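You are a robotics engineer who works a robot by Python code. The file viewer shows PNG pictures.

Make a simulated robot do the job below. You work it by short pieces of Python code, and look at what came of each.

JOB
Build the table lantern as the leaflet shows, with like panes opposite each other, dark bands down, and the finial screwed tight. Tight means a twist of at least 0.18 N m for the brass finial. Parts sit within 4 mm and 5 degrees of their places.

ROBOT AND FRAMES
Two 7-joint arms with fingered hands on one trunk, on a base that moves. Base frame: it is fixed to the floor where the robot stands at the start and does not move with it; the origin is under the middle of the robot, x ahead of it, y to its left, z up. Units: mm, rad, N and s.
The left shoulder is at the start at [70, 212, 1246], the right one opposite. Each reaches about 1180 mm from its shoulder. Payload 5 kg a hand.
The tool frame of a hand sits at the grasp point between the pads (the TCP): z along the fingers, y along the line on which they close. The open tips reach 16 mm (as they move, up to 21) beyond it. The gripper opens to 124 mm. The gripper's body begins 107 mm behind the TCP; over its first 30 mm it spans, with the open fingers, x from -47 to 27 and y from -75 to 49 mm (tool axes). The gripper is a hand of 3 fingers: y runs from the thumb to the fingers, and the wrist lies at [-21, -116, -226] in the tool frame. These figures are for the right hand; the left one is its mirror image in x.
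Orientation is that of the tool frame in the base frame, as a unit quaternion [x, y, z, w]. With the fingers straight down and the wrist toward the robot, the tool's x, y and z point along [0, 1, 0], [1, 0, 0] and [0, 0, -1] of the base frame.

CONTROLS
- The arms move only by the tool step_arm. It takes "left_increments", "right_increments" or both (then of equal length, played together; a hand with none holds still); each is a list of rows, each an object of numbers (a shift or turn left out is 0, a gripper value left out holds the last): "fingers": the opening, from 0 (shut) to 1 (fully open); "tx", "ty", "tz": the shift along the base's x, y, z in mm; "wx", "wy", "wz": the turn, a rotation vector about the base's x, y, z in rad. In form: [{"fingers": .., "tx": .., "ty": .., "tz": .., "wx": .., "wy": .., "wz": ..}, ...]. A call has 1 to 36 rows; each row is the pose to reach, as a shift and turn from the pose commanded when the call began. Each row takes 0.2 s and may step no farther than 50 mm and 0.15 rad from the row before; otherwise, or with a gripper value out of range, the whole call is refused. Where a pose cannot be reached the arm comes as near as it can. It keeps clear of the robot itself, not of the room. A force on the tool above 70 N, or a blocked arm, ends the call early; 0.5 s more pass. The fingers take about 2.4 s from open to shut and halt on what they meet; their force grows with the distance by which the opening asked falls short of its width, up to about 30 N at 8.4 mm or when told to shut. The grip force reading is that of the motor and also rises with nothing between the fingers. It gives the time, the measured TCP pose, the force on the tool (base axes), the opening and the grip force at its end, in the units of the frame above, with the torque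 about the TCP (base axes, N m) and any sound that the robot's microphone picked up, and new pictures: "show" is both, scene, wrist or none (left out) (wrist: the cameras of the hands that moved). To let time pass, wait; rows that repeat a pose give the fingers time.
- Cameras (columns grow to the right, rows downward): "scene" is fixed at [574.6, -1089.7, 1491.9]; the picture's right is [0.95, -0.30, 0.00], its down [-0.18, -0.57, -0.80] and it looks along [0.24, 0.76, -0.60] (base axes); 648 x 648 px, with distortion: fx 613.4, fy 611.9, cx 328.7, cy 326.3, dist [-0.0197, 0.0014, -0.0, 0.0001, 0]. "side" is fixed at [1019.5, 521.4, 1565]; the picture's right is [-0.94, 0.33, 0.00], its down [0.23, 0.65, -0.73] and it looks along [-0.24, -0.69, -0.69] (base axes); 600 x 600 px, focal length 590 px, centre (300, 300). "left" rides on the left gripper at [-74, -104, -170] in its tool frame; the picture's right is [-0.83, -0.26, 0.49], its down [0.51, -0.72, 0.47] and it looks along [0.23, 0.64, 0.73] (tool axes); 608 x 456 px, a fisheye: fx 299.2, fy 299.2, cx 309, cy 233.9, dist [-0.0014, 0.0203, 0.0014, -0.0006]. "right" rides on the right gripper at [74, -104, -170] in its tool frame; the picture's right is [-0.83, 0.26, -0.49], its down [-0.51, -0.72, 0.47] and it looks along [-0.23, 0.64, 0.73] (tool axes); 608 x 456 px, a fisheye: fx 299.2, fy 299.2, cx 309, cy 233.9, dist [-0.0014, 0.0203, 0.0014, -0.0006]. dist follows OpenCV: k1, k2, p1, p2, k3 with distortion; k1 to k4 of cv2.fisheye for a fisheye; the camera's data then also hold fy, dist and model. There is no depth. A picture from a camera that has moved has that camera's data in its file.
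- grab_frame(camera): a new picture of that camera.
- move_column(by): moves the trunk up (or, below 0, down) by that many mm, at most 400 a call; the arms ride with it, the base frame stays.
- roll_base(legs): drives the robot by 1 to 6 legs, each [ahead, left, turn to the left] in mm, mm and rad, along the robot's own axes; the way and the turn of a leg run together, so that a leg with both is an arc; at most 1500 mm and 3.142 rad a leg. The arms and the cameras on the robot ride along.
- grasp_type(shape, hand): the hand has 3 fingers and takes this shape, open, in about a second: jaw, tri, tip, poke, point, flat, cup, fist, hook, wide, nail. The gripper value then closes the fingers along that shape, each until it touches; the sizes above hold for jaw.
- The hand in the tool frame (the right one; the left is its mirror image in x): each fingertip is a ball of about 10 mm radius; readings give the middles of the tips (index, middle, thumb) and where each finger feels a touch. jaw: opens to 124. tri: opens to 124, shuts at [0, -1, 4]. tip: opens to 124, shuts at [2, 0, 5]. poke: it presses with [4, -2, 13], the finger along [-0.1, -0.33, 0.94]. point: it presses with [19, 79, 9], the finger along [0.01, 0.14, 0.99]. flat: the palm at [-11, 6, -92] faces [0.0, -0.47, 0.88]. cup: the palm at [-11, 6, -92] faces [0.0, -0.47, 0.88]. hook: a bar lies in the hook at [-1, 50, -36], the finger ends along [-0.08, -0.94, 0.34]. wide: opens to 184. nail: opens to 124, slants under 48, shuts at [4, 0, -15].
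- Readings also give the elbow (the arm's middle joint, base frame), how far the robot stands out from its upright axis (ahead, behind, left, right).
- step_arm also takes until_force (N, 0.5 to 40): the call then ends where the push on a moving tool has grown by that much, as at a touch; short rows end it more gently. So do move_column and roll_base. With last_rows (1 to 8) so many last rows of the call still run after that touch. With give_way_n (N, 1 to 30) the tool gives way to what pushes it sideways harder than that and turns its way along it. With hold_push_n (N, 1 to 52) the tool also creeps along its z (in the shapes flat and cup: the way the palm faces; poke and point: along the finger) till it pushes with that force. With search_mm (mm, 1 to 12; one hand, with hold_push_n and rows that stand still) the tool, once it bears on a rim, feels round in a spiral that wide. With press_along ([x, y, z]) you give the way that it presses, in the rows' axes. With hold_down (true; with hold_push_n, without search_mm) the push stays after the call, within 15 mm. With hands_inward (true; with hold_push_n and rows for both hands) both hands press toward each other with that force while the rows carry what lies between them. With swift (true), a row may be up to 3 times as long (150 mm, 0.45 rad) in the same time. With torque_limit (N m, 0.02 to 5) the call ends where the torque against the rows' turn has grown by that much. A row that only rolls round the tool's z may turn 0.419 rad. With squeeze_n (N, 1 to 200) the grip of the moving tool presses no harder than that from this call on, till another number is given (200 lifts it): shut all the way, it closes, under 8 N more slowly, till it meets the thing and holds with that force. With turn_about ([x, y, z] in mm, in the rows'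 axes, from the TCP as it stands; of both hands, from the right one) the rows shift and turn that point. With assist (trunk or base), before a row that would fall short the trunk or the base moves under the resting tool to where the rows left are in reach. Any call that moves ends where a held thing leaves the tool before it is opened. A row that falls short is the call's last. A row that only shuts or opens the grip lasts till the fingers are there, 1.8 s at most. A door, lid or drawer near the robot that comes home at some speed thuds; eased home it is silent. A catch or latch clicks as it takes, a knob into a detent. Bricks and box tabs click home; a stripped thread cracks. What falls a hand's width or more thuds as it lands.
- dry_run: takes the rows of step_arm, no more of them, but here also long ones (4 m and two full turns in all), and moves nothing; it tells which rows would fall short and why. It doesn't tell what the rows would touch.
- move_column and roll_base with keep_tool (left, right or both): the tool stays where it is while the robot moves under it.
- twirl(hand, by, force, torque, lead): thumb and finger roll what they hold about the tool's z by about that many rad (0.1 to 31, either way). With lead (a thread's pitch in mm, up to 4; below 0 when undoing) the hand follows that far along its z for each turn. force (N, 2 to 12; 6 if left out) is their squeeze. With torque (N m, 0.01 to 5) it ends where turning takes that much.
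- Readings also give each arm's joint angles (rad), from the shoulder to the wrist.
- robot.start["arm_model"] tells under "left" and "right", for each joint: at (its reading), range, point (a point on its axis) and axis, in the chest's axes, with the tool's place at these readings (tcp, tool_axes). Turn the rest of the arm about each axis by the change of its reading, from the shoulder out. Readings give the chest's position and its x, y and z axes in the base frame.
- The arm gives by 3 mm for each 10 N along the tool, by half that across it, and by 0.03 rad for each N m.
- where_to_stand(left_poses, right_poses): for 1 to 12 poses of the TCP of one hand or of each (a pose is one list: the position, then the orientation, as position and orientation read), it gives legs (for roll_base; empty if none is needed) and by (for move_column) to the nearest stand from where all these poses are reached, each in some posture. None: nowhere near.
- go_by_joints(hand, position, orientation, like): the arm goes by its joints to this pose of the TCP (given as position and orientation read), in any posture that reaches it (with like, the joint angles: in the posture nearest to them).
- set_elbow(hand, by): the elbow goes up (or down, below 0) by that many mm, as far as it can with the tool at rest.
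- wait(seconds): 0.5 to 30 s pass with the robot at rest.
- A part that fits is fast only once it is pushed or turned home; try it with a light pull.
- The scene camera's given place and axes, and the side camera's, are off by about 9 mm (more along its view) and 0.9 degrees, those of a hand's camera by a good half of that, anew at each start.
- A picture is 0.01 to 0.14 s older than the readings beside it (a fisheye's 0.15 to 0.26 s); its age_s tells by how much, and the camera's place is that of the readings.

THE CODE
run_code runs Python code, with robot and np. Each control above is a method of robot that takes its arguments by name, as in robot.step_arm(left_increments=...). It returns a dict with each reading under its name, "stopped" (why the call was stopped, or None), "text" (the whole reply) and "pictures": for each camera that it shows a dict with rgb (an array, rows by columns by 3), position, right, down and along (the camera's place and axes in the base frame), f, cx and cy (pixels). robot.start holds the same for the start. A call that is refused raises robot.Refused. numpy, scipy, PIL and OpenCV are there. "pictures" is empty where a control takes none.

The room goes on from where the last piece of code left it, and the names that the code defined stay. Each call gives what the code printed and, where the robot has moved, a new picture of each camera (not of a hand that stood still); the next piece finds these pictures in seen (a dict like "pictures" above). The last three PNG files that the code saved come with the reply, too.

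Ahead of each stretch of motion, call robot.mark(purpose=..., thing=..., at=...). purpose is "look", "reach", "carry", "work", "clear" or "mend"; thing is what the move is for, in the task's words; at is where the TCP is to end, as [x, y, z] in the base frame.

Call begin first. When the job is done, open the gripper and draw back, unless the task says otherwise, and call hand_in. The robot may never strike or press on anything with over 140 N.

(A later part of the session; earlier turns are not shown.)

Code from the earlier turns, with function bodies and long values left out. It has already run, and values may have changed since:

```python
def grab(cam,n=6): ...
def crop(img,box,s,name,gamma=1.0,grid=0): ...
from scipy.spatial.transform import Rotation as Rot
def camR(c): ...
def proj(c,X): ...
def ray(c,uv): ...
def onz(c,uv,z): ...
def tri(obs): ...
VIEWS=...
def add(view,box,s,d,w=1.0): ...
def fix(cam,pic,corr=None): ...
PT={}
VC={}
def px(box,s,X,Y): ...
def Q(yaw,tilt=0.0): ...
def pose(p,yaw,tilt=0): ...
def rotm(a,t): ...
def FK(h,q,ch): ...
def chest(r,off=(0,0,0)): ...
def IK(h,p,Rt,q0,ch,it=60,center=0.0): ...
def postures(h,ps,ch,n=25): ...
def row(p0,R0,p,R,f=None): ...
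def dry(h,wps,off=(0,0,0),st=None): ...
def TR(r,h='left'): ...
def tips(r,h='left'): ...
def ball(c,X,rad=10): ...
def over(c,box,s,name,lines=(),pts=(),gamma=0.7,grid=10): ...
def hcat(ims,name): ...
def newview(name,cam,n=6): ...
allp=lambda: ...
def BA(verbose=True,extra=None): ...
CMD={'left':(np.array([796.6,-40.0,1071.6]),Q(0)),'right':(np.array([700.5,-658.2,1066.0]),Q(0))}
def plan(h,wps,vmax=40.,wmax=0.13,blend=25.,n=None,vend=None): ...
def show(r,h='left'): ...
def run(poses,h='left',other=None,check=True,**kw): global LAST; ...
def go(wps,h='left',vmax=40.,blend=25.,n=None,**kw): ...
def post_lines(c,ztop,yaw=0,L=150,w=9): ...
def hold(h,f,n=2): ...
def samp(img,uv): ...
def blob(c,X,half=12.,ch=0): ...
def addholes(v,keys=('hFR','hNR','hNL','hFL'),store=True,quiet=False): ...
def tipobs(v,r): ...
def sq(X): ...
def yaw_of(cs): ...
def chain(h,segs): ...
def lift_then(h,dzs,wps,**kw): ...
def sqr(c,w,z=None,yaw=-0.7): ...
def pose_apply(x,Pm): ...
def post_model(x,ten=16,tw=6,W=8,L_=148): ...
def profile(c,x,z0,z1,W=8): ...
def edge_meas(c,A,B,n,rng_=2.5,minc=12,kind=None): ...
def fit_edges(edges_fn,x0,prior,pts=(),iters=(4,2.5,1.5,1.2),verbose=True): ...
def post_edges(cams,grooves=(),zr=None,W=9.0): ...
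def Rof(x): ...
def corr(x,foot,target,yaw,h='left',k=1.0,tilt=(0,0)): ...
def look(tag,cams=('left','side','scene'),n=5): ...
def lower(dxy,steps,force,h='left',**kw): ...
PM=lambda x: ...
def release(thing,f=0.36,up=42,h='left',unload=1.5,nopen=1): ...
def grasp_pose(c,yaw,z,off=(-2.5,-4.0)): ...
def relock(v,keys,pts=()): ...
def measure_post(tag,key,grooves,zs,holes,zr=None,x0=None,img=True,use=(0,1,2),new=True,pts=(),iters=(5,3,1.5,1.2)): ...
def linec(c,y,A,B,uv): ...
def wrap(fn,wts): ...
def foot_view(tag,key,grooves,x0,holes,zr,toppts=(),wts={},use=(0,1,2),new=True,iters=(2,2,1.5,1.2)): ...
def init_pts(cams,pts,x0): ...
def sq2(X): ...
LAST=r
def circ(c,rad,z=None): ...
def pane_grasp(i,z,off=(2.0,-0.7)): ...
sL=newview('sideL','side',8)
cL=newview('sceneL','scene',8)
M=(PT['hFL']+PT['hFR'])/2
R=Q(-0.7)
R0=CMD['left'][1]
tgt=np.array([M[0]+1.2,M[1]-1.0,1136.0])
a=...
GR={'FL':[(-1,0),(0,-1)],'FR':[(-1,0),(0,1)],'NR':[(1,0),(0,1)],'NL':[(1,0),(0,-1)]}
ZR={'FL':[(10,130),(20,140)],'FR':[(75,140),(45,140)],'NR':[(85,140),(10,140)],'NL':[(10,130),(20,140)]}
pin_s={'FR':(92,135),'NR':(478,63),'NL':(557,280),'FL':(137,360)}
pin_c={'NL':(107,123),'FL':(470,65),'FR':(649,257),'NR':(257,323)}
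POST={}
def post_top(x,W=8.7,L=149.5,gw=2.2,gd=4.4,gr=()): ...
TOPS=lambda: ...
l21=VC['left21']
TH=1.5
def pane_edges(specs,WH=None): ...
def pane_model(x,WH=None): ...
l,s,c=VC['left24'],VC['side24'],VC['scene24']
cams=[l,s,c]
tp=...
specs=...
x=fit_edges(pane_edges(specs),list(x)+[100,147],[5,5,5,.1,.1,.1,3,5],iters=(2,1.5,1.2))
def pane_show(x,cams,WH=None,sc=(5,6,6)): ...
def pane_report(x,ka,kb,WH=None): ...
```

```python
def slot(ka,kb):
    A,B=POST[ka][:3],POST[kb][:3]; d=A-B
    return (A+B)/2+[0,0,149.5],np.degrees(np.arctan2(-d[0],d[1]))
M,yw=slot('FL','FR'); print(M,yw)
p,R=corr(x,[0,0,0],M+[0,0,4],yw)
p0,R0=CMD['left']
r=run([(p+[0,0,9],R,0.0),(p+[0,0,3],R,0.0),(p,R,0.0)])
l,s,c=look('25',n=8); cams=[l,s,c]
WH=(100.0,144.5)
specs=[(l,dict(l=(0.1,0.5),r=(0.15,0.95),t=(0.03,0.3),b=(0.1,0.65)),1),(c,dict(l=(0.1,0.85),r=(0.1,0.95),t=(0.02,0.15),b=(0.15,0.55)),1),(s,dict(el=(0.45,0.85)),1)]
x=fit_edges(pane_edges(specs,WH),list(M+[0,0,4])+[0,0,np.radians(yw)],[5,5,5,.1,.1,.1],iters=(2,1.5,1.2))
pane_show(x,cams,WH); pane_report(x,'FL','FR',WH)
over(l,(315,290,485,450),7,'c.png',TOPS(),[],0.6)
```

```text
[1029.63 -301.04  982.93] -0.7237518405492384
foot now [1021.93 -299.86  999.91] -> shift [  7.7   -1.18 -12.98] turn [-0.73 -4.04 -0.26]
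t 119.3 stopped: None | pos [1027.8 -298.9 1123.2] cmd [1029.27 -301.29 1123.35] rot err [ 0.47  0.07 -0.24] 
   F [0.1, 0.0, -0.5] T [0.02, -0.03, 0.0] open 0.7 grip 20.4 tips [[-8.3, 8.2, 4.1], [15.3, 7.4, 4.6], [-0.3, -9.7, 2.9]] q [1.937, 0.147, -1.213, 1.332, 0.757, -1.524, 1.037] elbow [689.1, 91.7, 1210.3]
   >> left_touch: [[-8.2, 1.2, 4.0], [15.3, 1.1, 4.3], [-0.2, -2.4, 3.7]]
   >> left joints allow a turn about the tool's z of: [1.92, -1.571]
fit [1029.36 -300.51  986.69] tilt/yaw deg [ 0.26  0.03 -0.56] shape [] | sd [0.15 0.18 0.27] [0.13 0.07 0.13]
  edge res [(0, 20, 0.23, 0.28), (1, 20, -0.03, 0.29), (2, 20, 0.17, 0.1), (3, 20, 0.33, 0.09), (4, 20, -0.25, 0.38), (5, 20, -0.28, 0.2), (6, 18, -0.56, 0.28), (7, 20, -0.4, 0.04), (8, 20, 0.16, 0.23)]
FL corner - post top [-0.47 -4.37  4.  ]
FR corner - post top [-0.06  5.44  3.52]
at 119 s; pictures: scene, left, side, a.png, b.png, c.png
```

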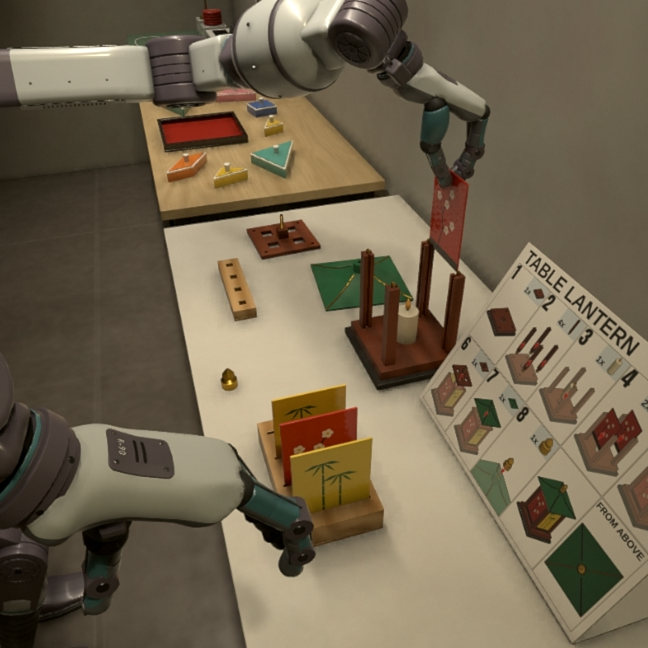

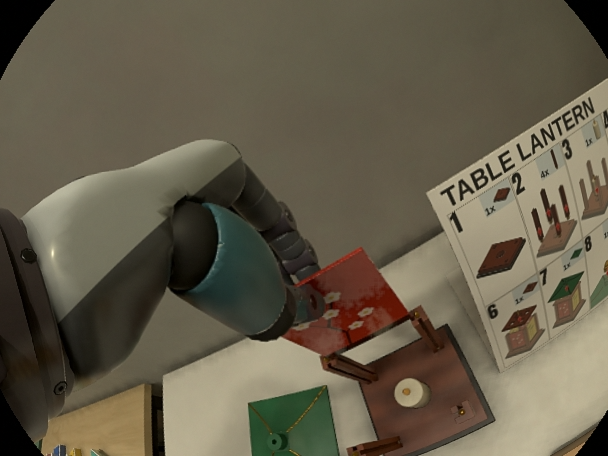

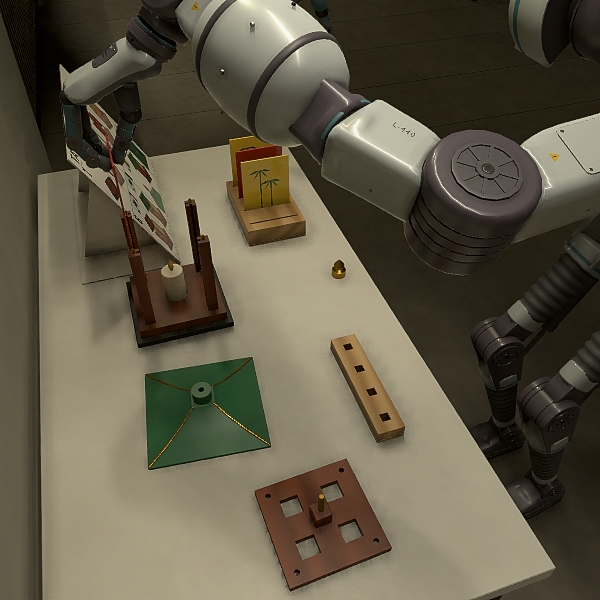

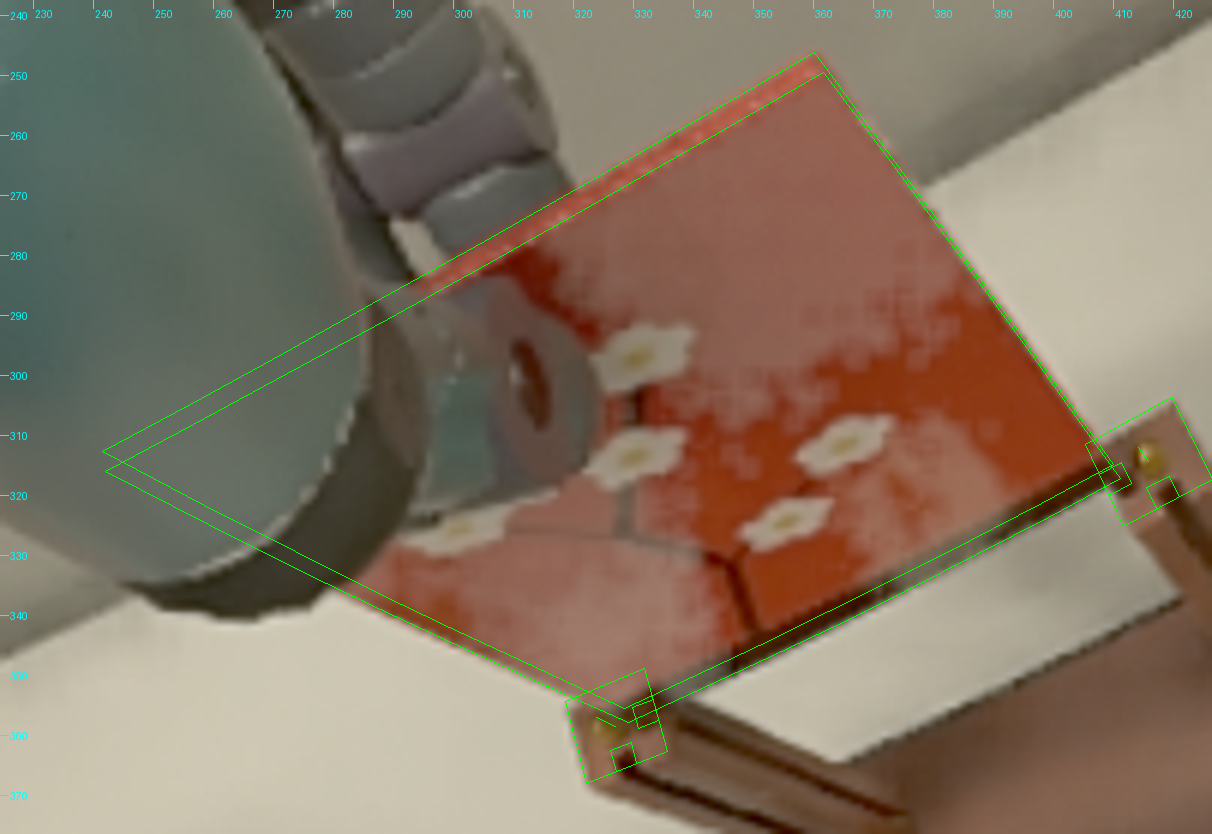

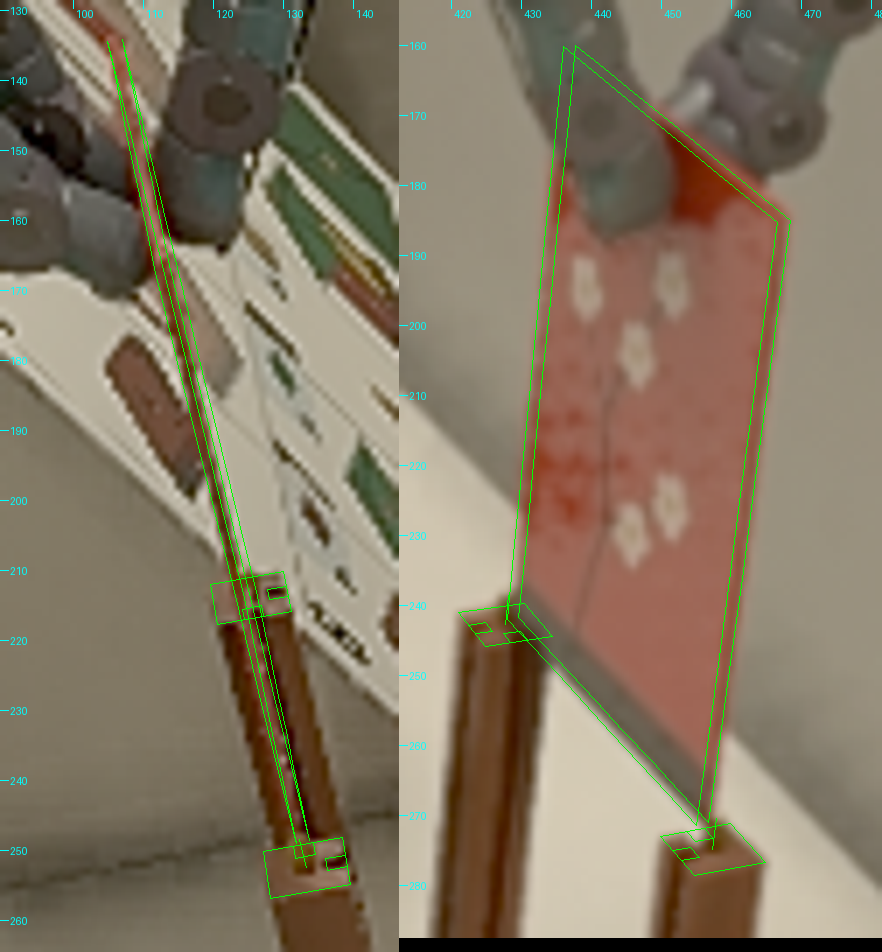

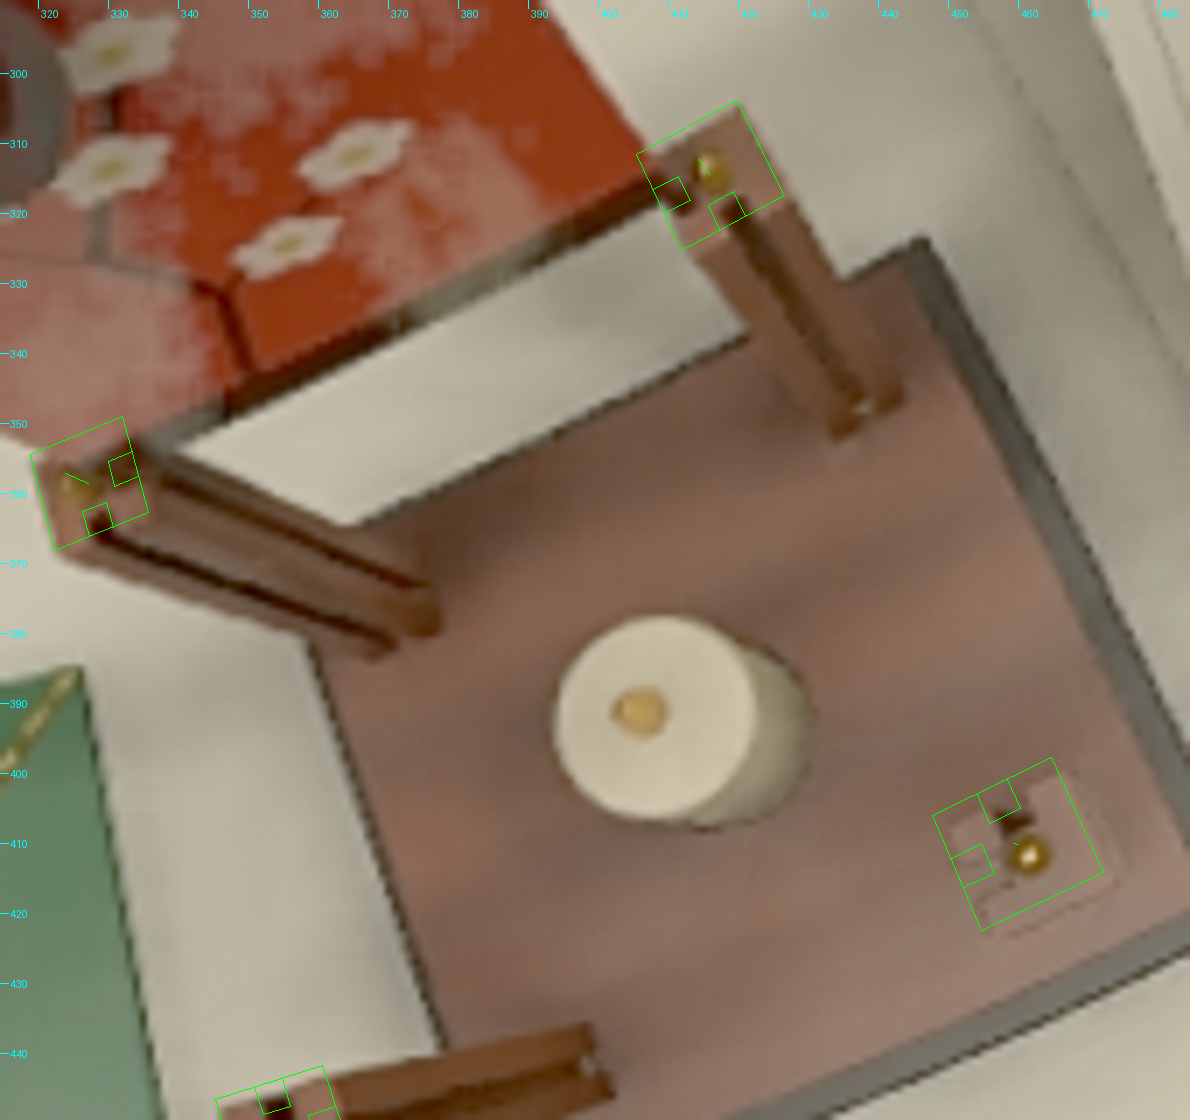

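```python
def pin_uv(c,X,rad_mm=5.0):
    u=proj(c,X)[0]; rad=rad_mm*c['f']/np.linalg.norm(X-c['position'])+0.8; g=c['f32']
    for it in range(4):
        x0,y0=int(round(u[0])),int(round(u[1])); R=int(rad)+3
        yy,xx=np.mgrid[y0-R:y0+R+1,x0-R:x0+R+1]; w=g[yy,xx]; d=np.hypot(xx-u[0],yy-u[1])
        sc=((w[...,1]-w[...,2])-0.6*(w[...,0]-w[...,1]))/(w.sum(2)/3+20)
        bg=np.median(sc[(d>rad)&(d<rad+2)]); hi=np.percentile(sc[d<=rad],92)
        m=np.clip(((sc-bg)/(hi-bg)-0.25)/0.5,0,1)*(d<=rad); u=np.array([(m*xx).sum(),(m*yy).sum()])/m.sum()
    return u
PIN={k:POST[k][:3]+[0,0,152.5] for k in POST}
for v,ks in (('left24',('FR','NR','NL')),('left25',('FL','FR','NR')),('sideL',PIN),('sceneL',PIN)):
    print(v,{k:np.round(pin_uv(VC[v],PIN[k])-proj(VC[v],PIN[k])[0],2).tolist() for k in ks})
def lock_pins(v,ks,extra=()):
    cam,pic=VIEWS[v]; c=fix(cam,pic)
    return relock(v,(),[(PIN[k],pin_uv(c,PIN[k]),0.3) for k in ks]+list(extra))
l24=lock_pins('left24',('FR','NR','NL'))
l=lock_pins('left25',('FL','FR','NR')); cams=[l,s,c]
specs=[(l,dict(l=(0.1,0.5),r=(0.15,0.95),t=(0.03,0.3),b=(0.1,0.65)),1),(c,dict(l=(0.1,0.85),r=(0.1,0.95),t=(0.02,0.15),b=(0.15,0.55)),1),(s,dict(el=(0.45,0.85)),1)]
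x=fit_edges(pane_edges(specs),list(x[:6])+[100,145],[5,5,5,.1,.1,.1,1,2],iters=(2,1.5,1.2))
pane_report(x,'FL','FR')
Ls=pane_model(x)+TOPS()
hcat([over(l,(312,342,347,377),18,None,[],[],0.6,5),over(l,(395,298,430,333),18,None,[],[],0.6,5)],'a.png')
hcat([over(l,(312,342,347,377),18,None,Ls,[],0.6,5),over(l,(395,298,430,333),18,None,Ls,[],0.6,5)],'b.png')
```

```text
left24 {'FR': [0.2, -0.31], 'NR': [0.95, -0.21], 'NL': [0.55, -0.3]}
left25 {'FL': [-0.11, 0.88], 'FR': [1.14, 0.51], 'NR': [1.73, 1.56]}
sideL {'FL': [-0.73, -1.63], 'FR': [-0.69, -0.96], 'NR': [-0.29, -0.81], 'NL': [-0.5, -1.52]}
sceneL {'FL': [0.14, -1.29], 'FR': [0.44, -1.18], 'NR': [-5.26, -5.94], 'NL': [0.12, -0.85]}
relock [ 0.02  0.5  -0.1 ] [-0.03 -0.    0.01] res [ 0.29 -0.   -0.35 -0.1  -0.    0.14]
relock [ 1.43  0.6  -1.19] [-0.01  0.05  0.01] res [ 0.54  0.03 -0.17  0.17 -0.45 -0.31]
fit [1030.4  -300.3   986.33] tilt/yaw deg [ 0.27 -0.38 -0.42] shape [ 99.52 145.53] | sd [0.2  0.2  0.37] [0.14 0.13 0.12]
  edge res [(0, 20, 0.01, 0.33), (1, 20, 0.03, 0.29), (2, 20, 0.06, 0.08), (3, 20, 0.04, 0.08), (4, 20, 0.0, 0.35), (5, 20, -0.05, 0.11), (6, 20, -0.21, 0.4), (7, 20, -0.04, 0.03), (8, 20, -0.0, 0.18)]
FL corner - post top [ 0.44 -4.4   3.65]
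FR corner - post top [1.11 5.88 3.15]
at 119 s; pictures: a.png, b.png
```

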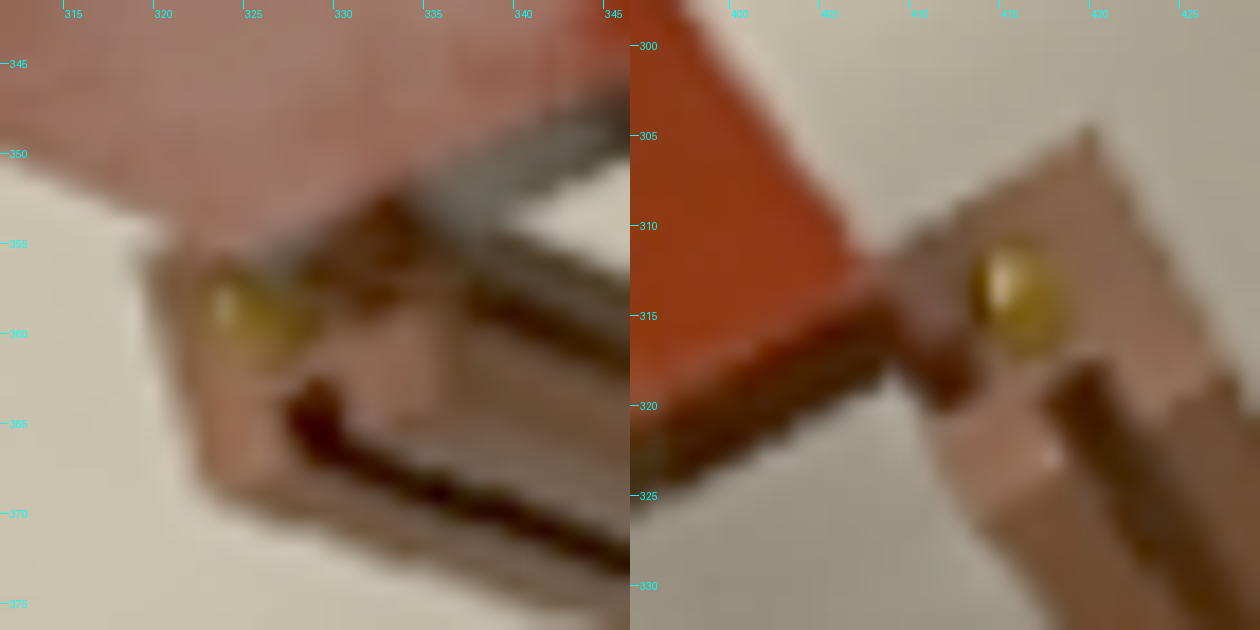

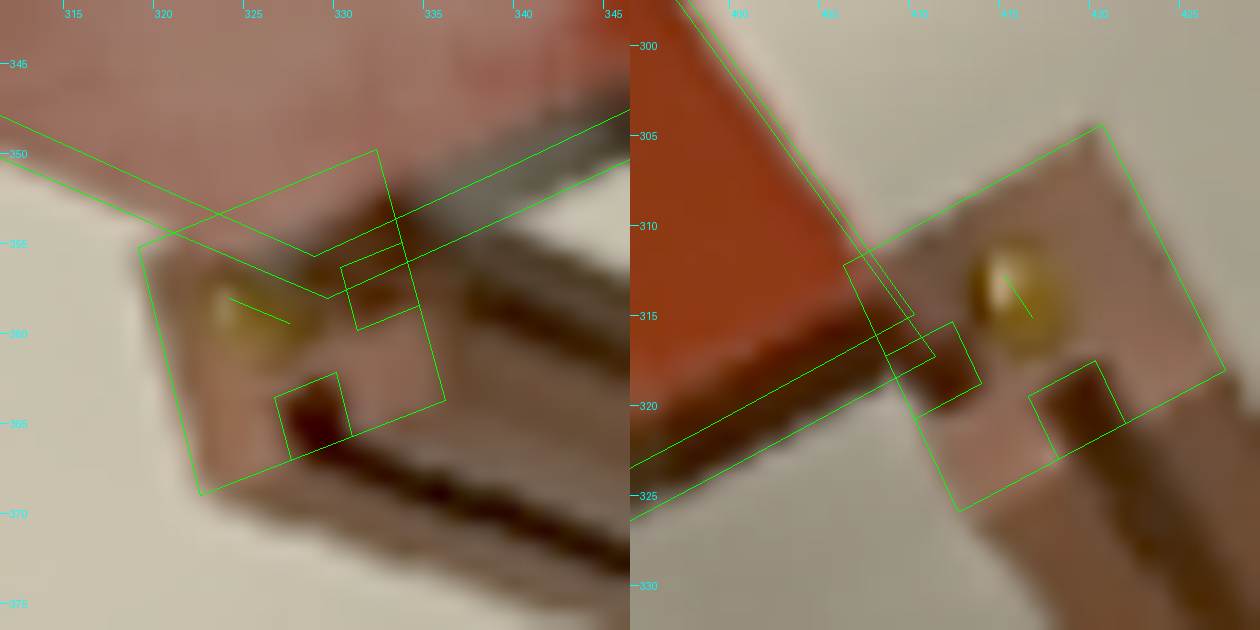

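```python
p,R=CMD['left']; R2=Rot.from_euler('z',-0.25,degrees=True)*R; z0=TR(LAST)[0][2]
r=run([(p+[-0.6,-0.7,-d],R2,0.0) for d in [0,0.8,1.8,2.8,3.8,4.8,6,8,11,14,18]],until_force=3)
print(z0-TR(r)[0][2])
```

```text
t 121.9 stopped: None | pos [1028.8 -301.1 1104.6] cmd [1028.67 -301.99 1105.35] rot err [0.46 0.07 0.17] 
   F [0.9, 0.0, -0.9] T [0.04, 0.01, 0.03] open 0.7 grip 20.1 tips [[-8.3, 8.2, 4.1], [15.3, 7.4, 4.6], [-0.3, -9.7, 2.9]] q [1.913, 0.148, -1.22, 1.339, 0.738, -1.51, 1.045] elbow [685.0, 96.6, 1201.8]
   >> left_touch: [[-7.5, 0.5, 4.4], [15.4, 0.5, 3.2], [-0.3, -1.6, 2.6]]
   >> left joints allow a turn about the tool's z of: [1.92, -1.571]
18.600000000000136
at 122 s; pictures: scene, left, side
```

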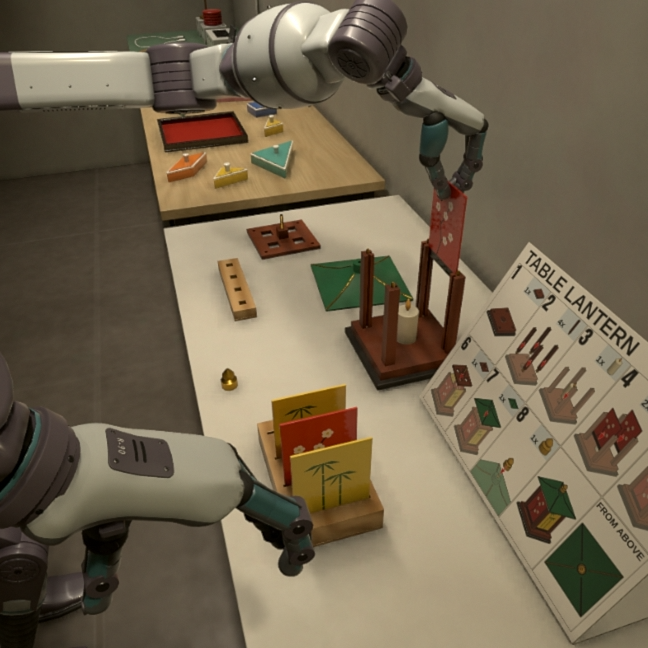

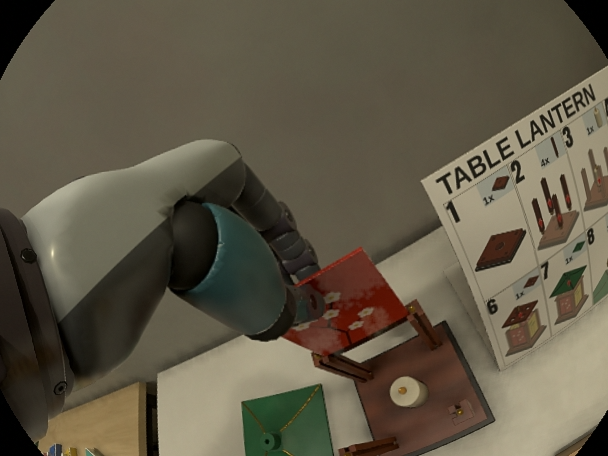

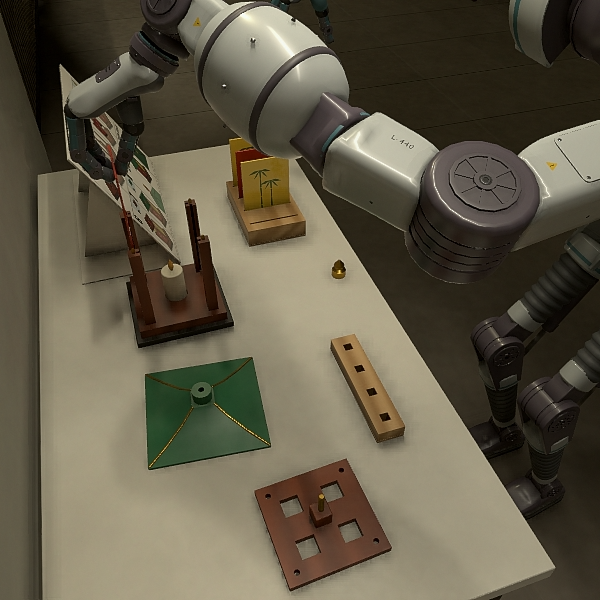

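```python
r=lower((0,0),[5,15,30,45,60,75,90,105,118,126,131,134,136,138,140],5)
```

```text
t 128.4 stopped: stopped in row 15 (left hand): the force on the tool changed by as much as was asked; the commanded pose now lies on the row's line, as far along as the tool got | pos [1028.4 -301.1  972.4] cmd [1028.4 -301.1  972.4] rot err [0. 0. 0.] 
   F [-0.1, 0.2, 0.7] T [-0.02, 0.0, 0.0] open 0.7 grip 19.5 tips [[-8.3, 8.2, 4.1], [15.3, 7.4, 4.6], [-0.3, -9.7, 2.9]] q [1.777, 0.168, -1.307, 1.347, 0.634, -1.386, 1.117] elbow [676.4, 105.6, 1134.8]
   >> left_touch: [[-9.0, 1.5, 4.4], [14.7, 1.8, 4.1], [0.4, -1.9, 3.3]]
   >> left joints allow a turn about the tool's z of: [2.094, -1.571]
   >> stopped in row 15 (left hand): the force on the tool changed by as much as was asked; the commanded pose now lies on the row's line, as far along as the tool got
went down 132.19999999999993
at 128 s; pictures: scene, left, side
```

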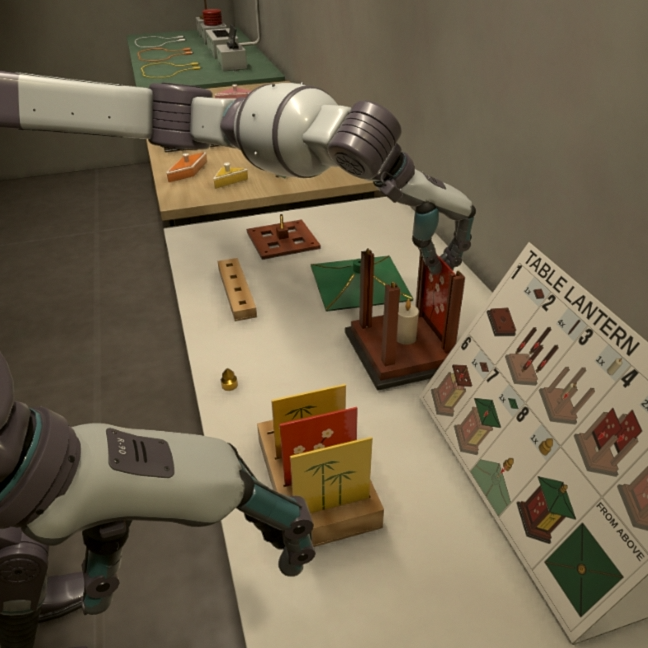

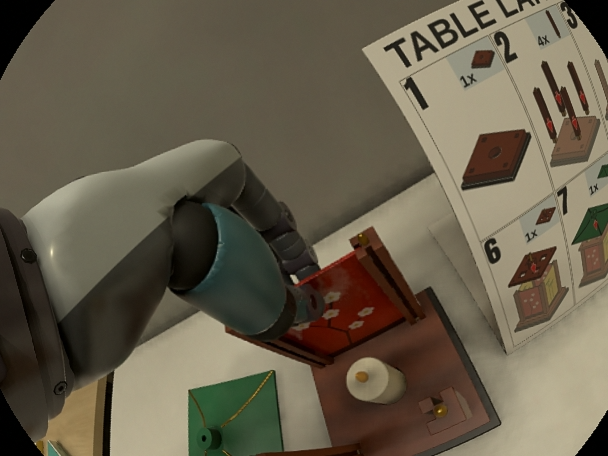

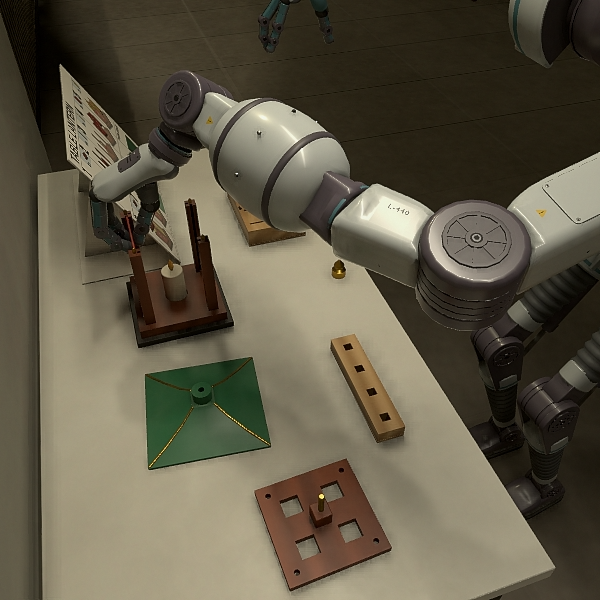

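```python
r=release('first red pane',f=0.16,up=52,unload=0.5)
g,R=pane_grasp(3,941.5); g+=[0.5,-1.0,0]; print(g)
robot.mark(purpose='reach',thing='second red pane',at=g.tolist())
a=plan('left',[([900,-410,1030],Q(-42),0.14),(g+[12,10,72],Q(-87),0.12),(g+[0,0,42],R,0.12),(g,R,0.12)],blend=16,vmax=35)
a+=[(a[-1][0],a[-1][1],0.0)]*2
print(np.array([q[0] for q in a[-8:]]))
r=run(a,squeeze_n=20)
```

```text
t 131.2 stopped: None | pos [1027.  -300.6 1022.9] cmd [1028.4 -301.1 1024.4] rot err [-0.31 -0.16 -0.33] 
   F [-0.3, -0.5, 0.2] T [0.0, 0.0, -0.01] open 19.1 grip 0.0 tips [[-7.3, 19.7, 5.0], [15.0, 20.2, 5.2], [-0.9, -20.7, 4.7]] q [1.82, 0.166, -1.262, 1.358, 0.67, -1.435, 1.079] elbow [681.6, 106.0, 1155.8]
   >> left joints allow a turn about the tool's z of: [2.094, -1.571]
[ 737.45 -554.41  941.5 ]
[[ 791.69 -506.7  1018.13]
 [ 767.63 -528.18 1015.49]
 [ 746.98 -546.42 1005.15]
 [ 737.9  -554.03  975.14]
 [ 737.45 -554.41  949.95]
 [ 737.45 -554.41  941.5 ]
 [ 737.45 -554.41  941.5 ]
 [ 737.45 -554.41  941.5 ]]
t 136.4 stopped: None | pos [ 736.5 -553.5  941.8] cmd [ 737.45 -554.41  941.5 ] rot err [ 0.    0.34 -0.02] 
   F [-0.1, -1.0, 0.5] T [-0.01, 0.01, 0.02] open 0.0 grip 20.1 tips [[-8.5, 8.4, 5.3], [16.2, 8.3, 4.3], [-0.1, -8.7, 3.4]] q [1.868, -0.052, -1.543, 1.417, 1.494, -0.941, -0.147] elbow [681.7, -2.2, 1168.2]
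   >> left_mean force: [-0.15, -0.1, -0.1]
   >> left_touch: [[-9.3, 1.7, 5.0], [15.8, 1.9, 3.3], [0.0, -0.8, 3.1]]
   >> left joints allow a turn about the tool's z of: [1.222, -2.269]
at 136 s; pictures: scene, left, side
```

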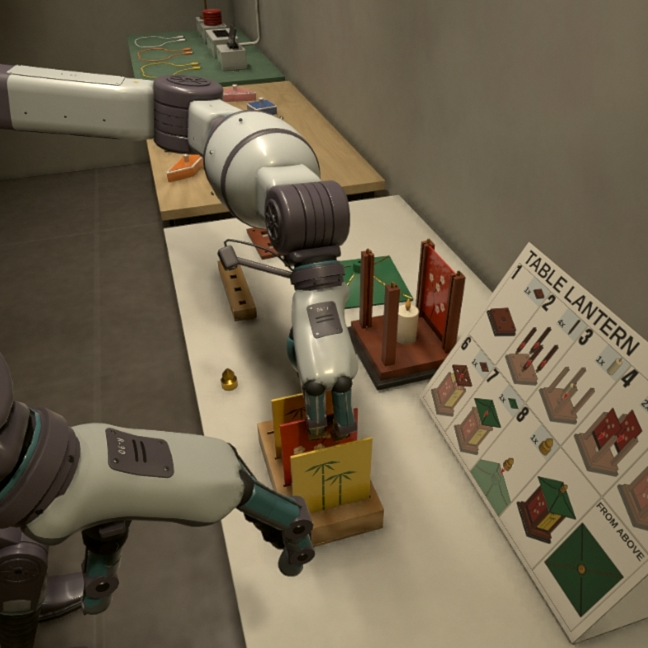

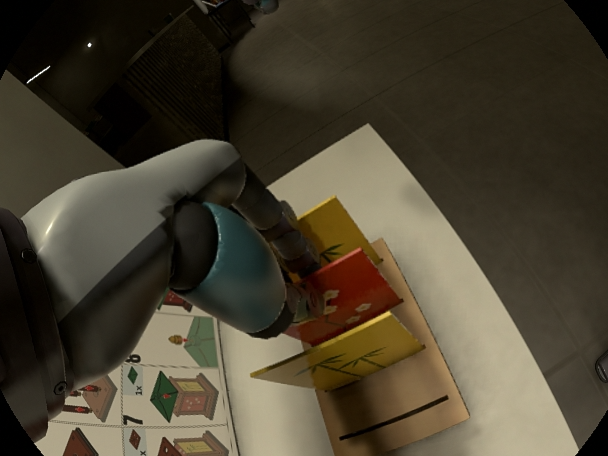

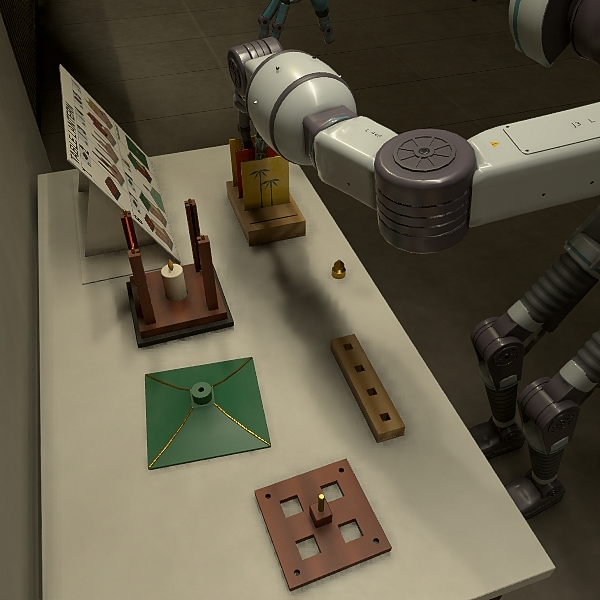

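```python
M,yw=slot('NL','NR'); print(M,yw)
R0=CMD['left'][1]; R=Rot.from_euler('y',-3.0,degrees=True)*Q(yw-0.2)
tgt=np.array([M[0]-0.3,M[1]-1.0,1134.0])
robot.mark(purpose='carry',thing='second red pane',at=[tgt[0],tgt[1],972])
p0=CMD['left'][0]
a=lift_then('left',[2,7,14,23,34,48],[(p0+[0,0,175],R0),([790,-480,1148],Q(-65)),(tgt+[-8,-12,14],R),(tgt,R)],blend=16,vmax=36)
r=run(a)
l,s,c=look('26',n=8); cams=[l,s,c]
x=np.array([M[0],M[1],997,0,0,np.radians(yw),99.7,145.3])
pane_show(x,cams)
over(l,(290,230,470,400),6,'c.png',TOPS(),[],0.6)
```

```text
[ 920.03 -298.97  982.84] -0.5925989032071503
t 141.9 stopped: None | pos [ 920.2 -300.6 1132.8] cmd [ 919.73 -299.97 1134.  ] rot err [-0.02 -0.08 -0.1 ] 
   F [-0.3, 0.3, -0.4] T [0.02, -0.02, -0.01] open 0.0 grip 20.0 tips [[-8.4, 8.1, 5.9], [14.4, 8.9, 3.5], [-0.1, -8.7, 3.4]] q [2.288, 0.265, -1.66, 1.648, 1.121, -1.4, 1.428] elbow [667.1, 149.2, 1360.8]
   >> left_touch: [[-8.5, 2.2, 4.8], [15.3, 1.8, 3.9], [-0.1, -0.2, 3.1]]
   >> left joints allow a turn about the tool's z of: [3.142, -2.269]
at 142 s; pictures: scene, left, side, a.png, b.png, c.png
```

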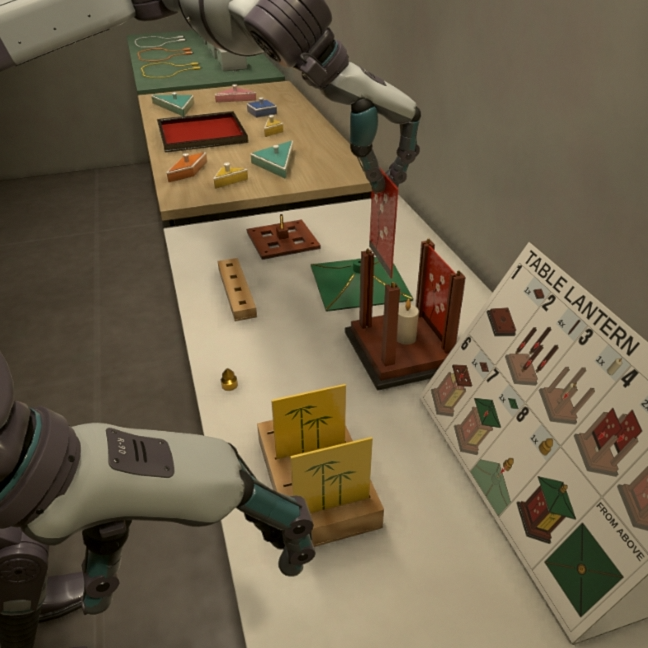

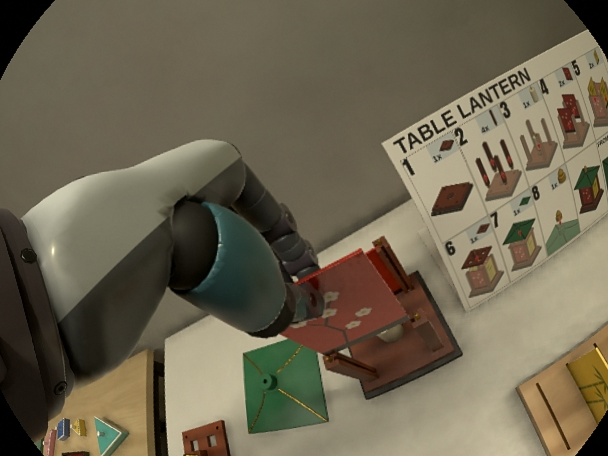

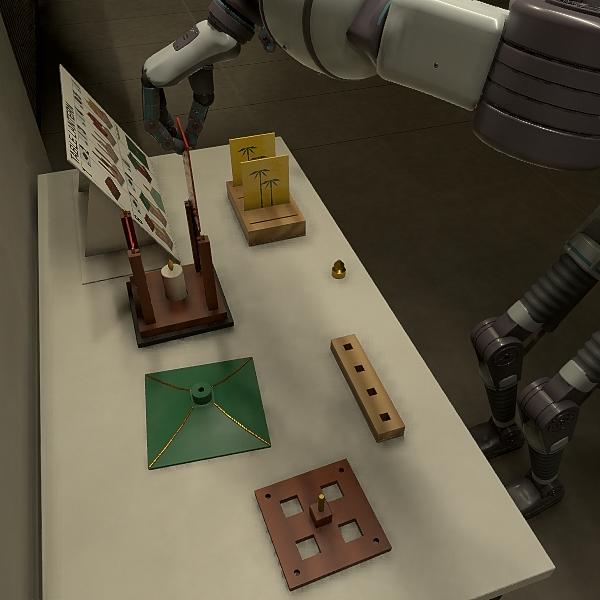

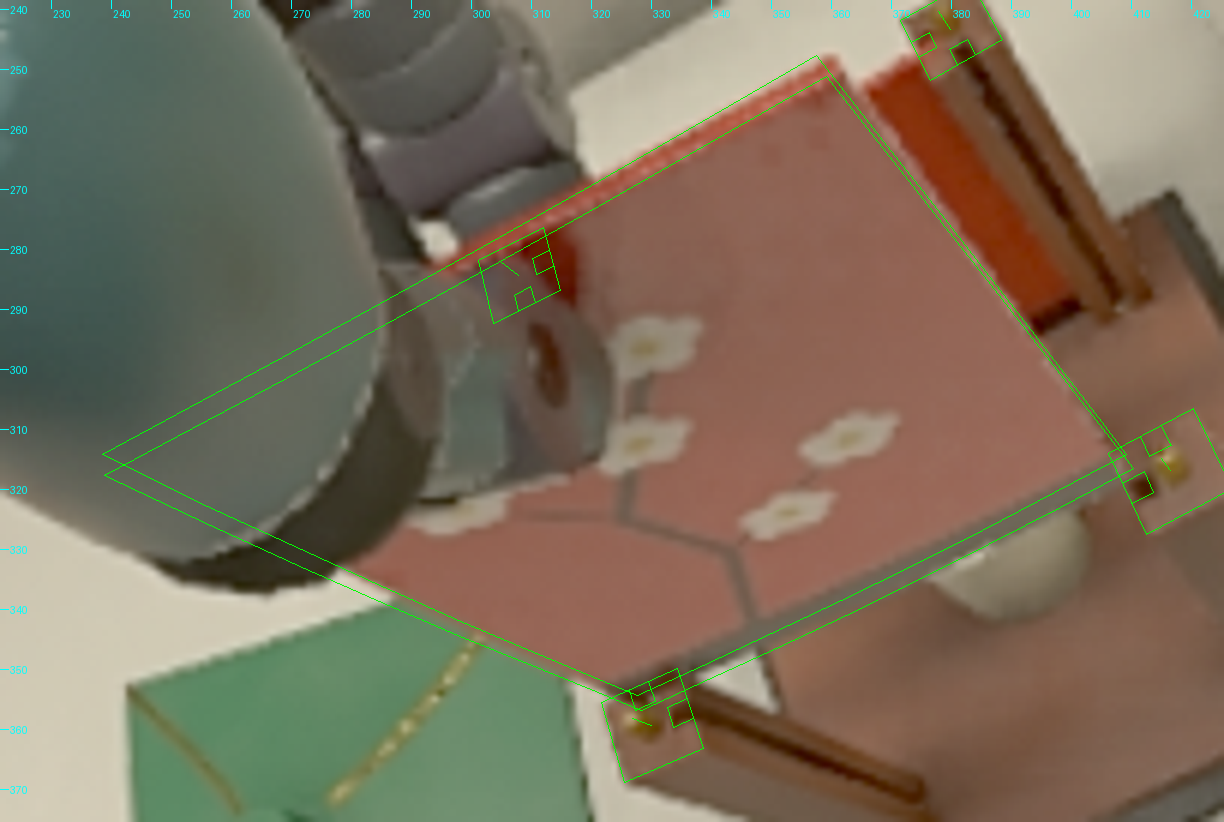

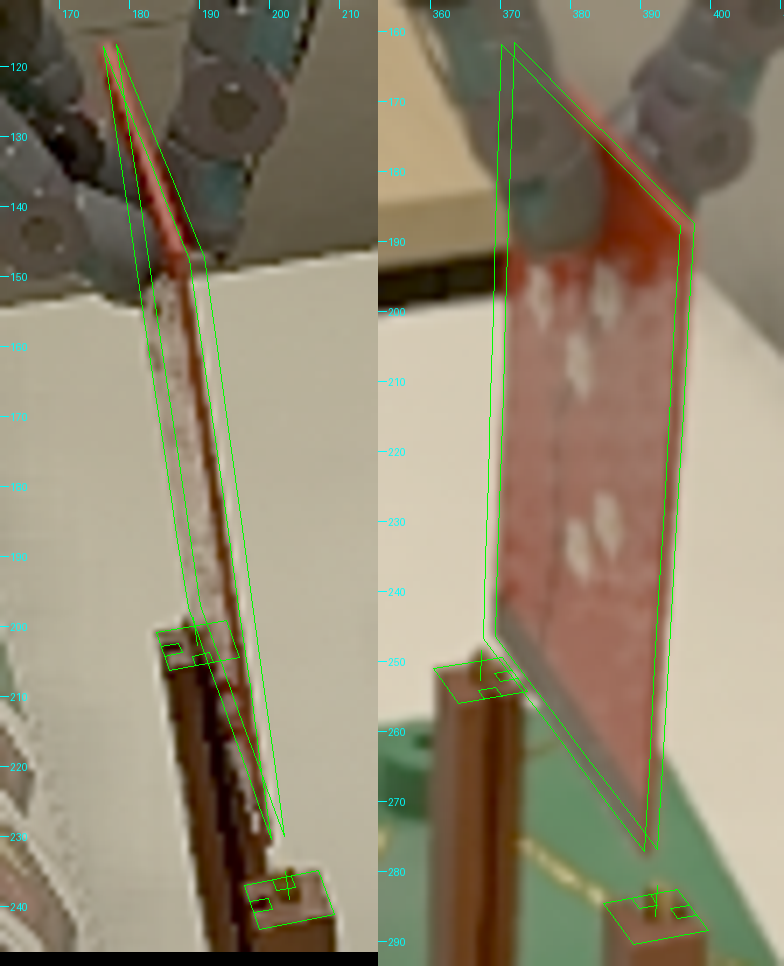

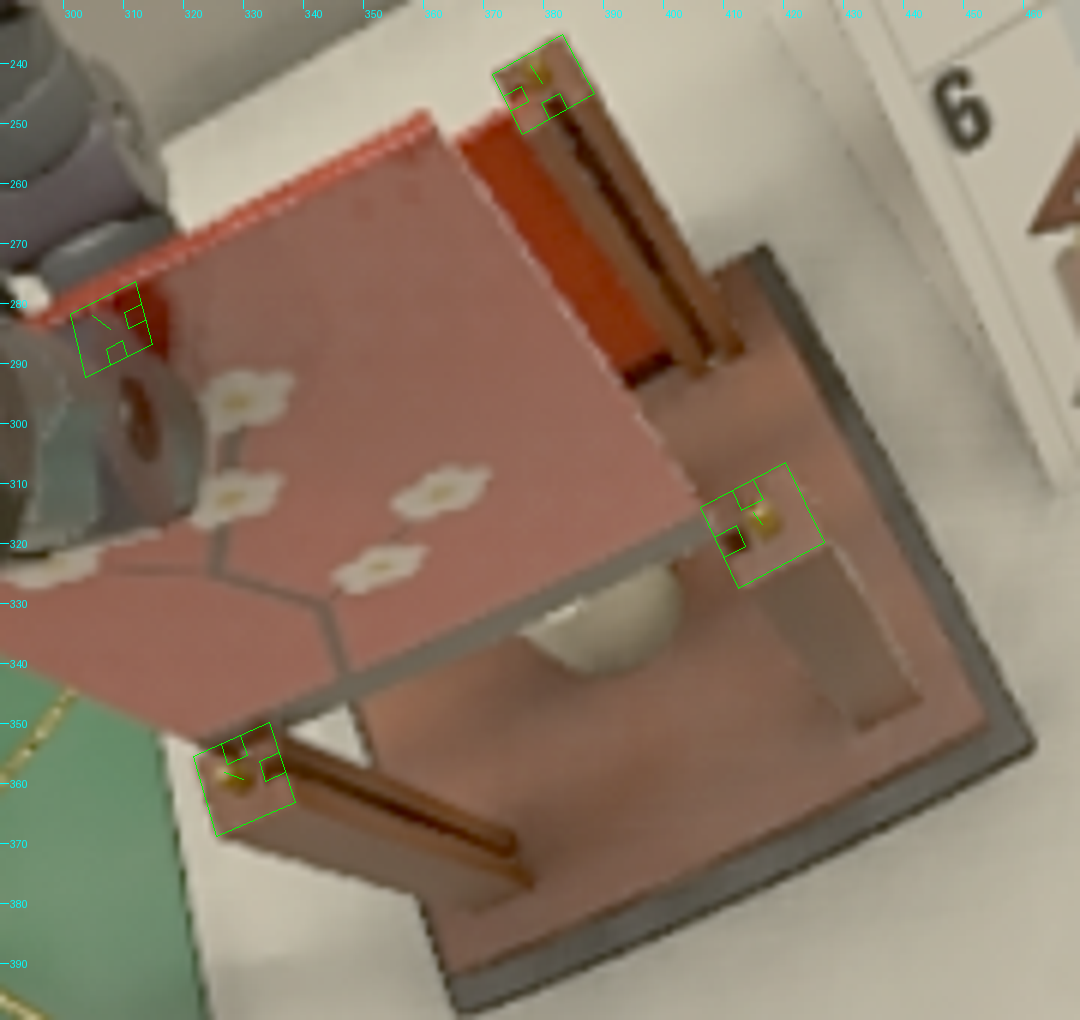

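```python
l=lock_pins('left26',('FR','NR','NL')); cams=[l,s,c]
WH=(99.7,145.3)
specs=[(l,dict(l=(0.1,0.5),r=(0.15,0.95),t=(0.03,0.3),b=(0.25,0.45)),1),(l,dict(b=(0.72,0.8)),0.5),(c,dict(l=(0.1,0.7),r=(0.03,0.95),b=(0.03,0.85)),1),(s,dict(el=(0.3,0.9),r=(0.1,0.5)),1)]
x=fit_edges(pane_edges(specs,WH),[M[0]+1.5,M[1]-0.5,997,0,0,np.radians(yw-1.5)],[5,5,5,.1,.1,.1],iters=(2.5,2,1.5,1.2))
pane_show(x,cams,WH); pane_report(x,'NL','NR',WH)
```

```text
relock [ 0.27  0.26 -1.29] [-0.01 -0.06  0.  ] res [ 0.55  0.86 -0.51 -0.61  0.07 -0.06]
fit [ 921.05 -296.72  995.39] tilt/yaw deg [ 1.56  0.26 -2.2 ] shape [] | sd [0.11 0.24 0.26] [0.15 0.08 0.1 ]
  edge res [(0, 20, 0.34, 0.16), (1, 20, -0.24, 0.41), (2, 20, 0.02, 0.11), (3, 14, 0.22, 0.14), (4, 18, 0.56, 0.06), (5, 20, -0.18, 0.35), (6, 20, 0.18, 0.3), (7, 18, -0.74, 0.15), (8, 20, 0.28, 0.07), (9, 20, 0.19, 0.11)]
NL corner - post top [ 2.38 -2.58 13.83]
NR corner - post top [-0.33  7.09 11.26]
at 142 s; pictures: a.png, b.png
```

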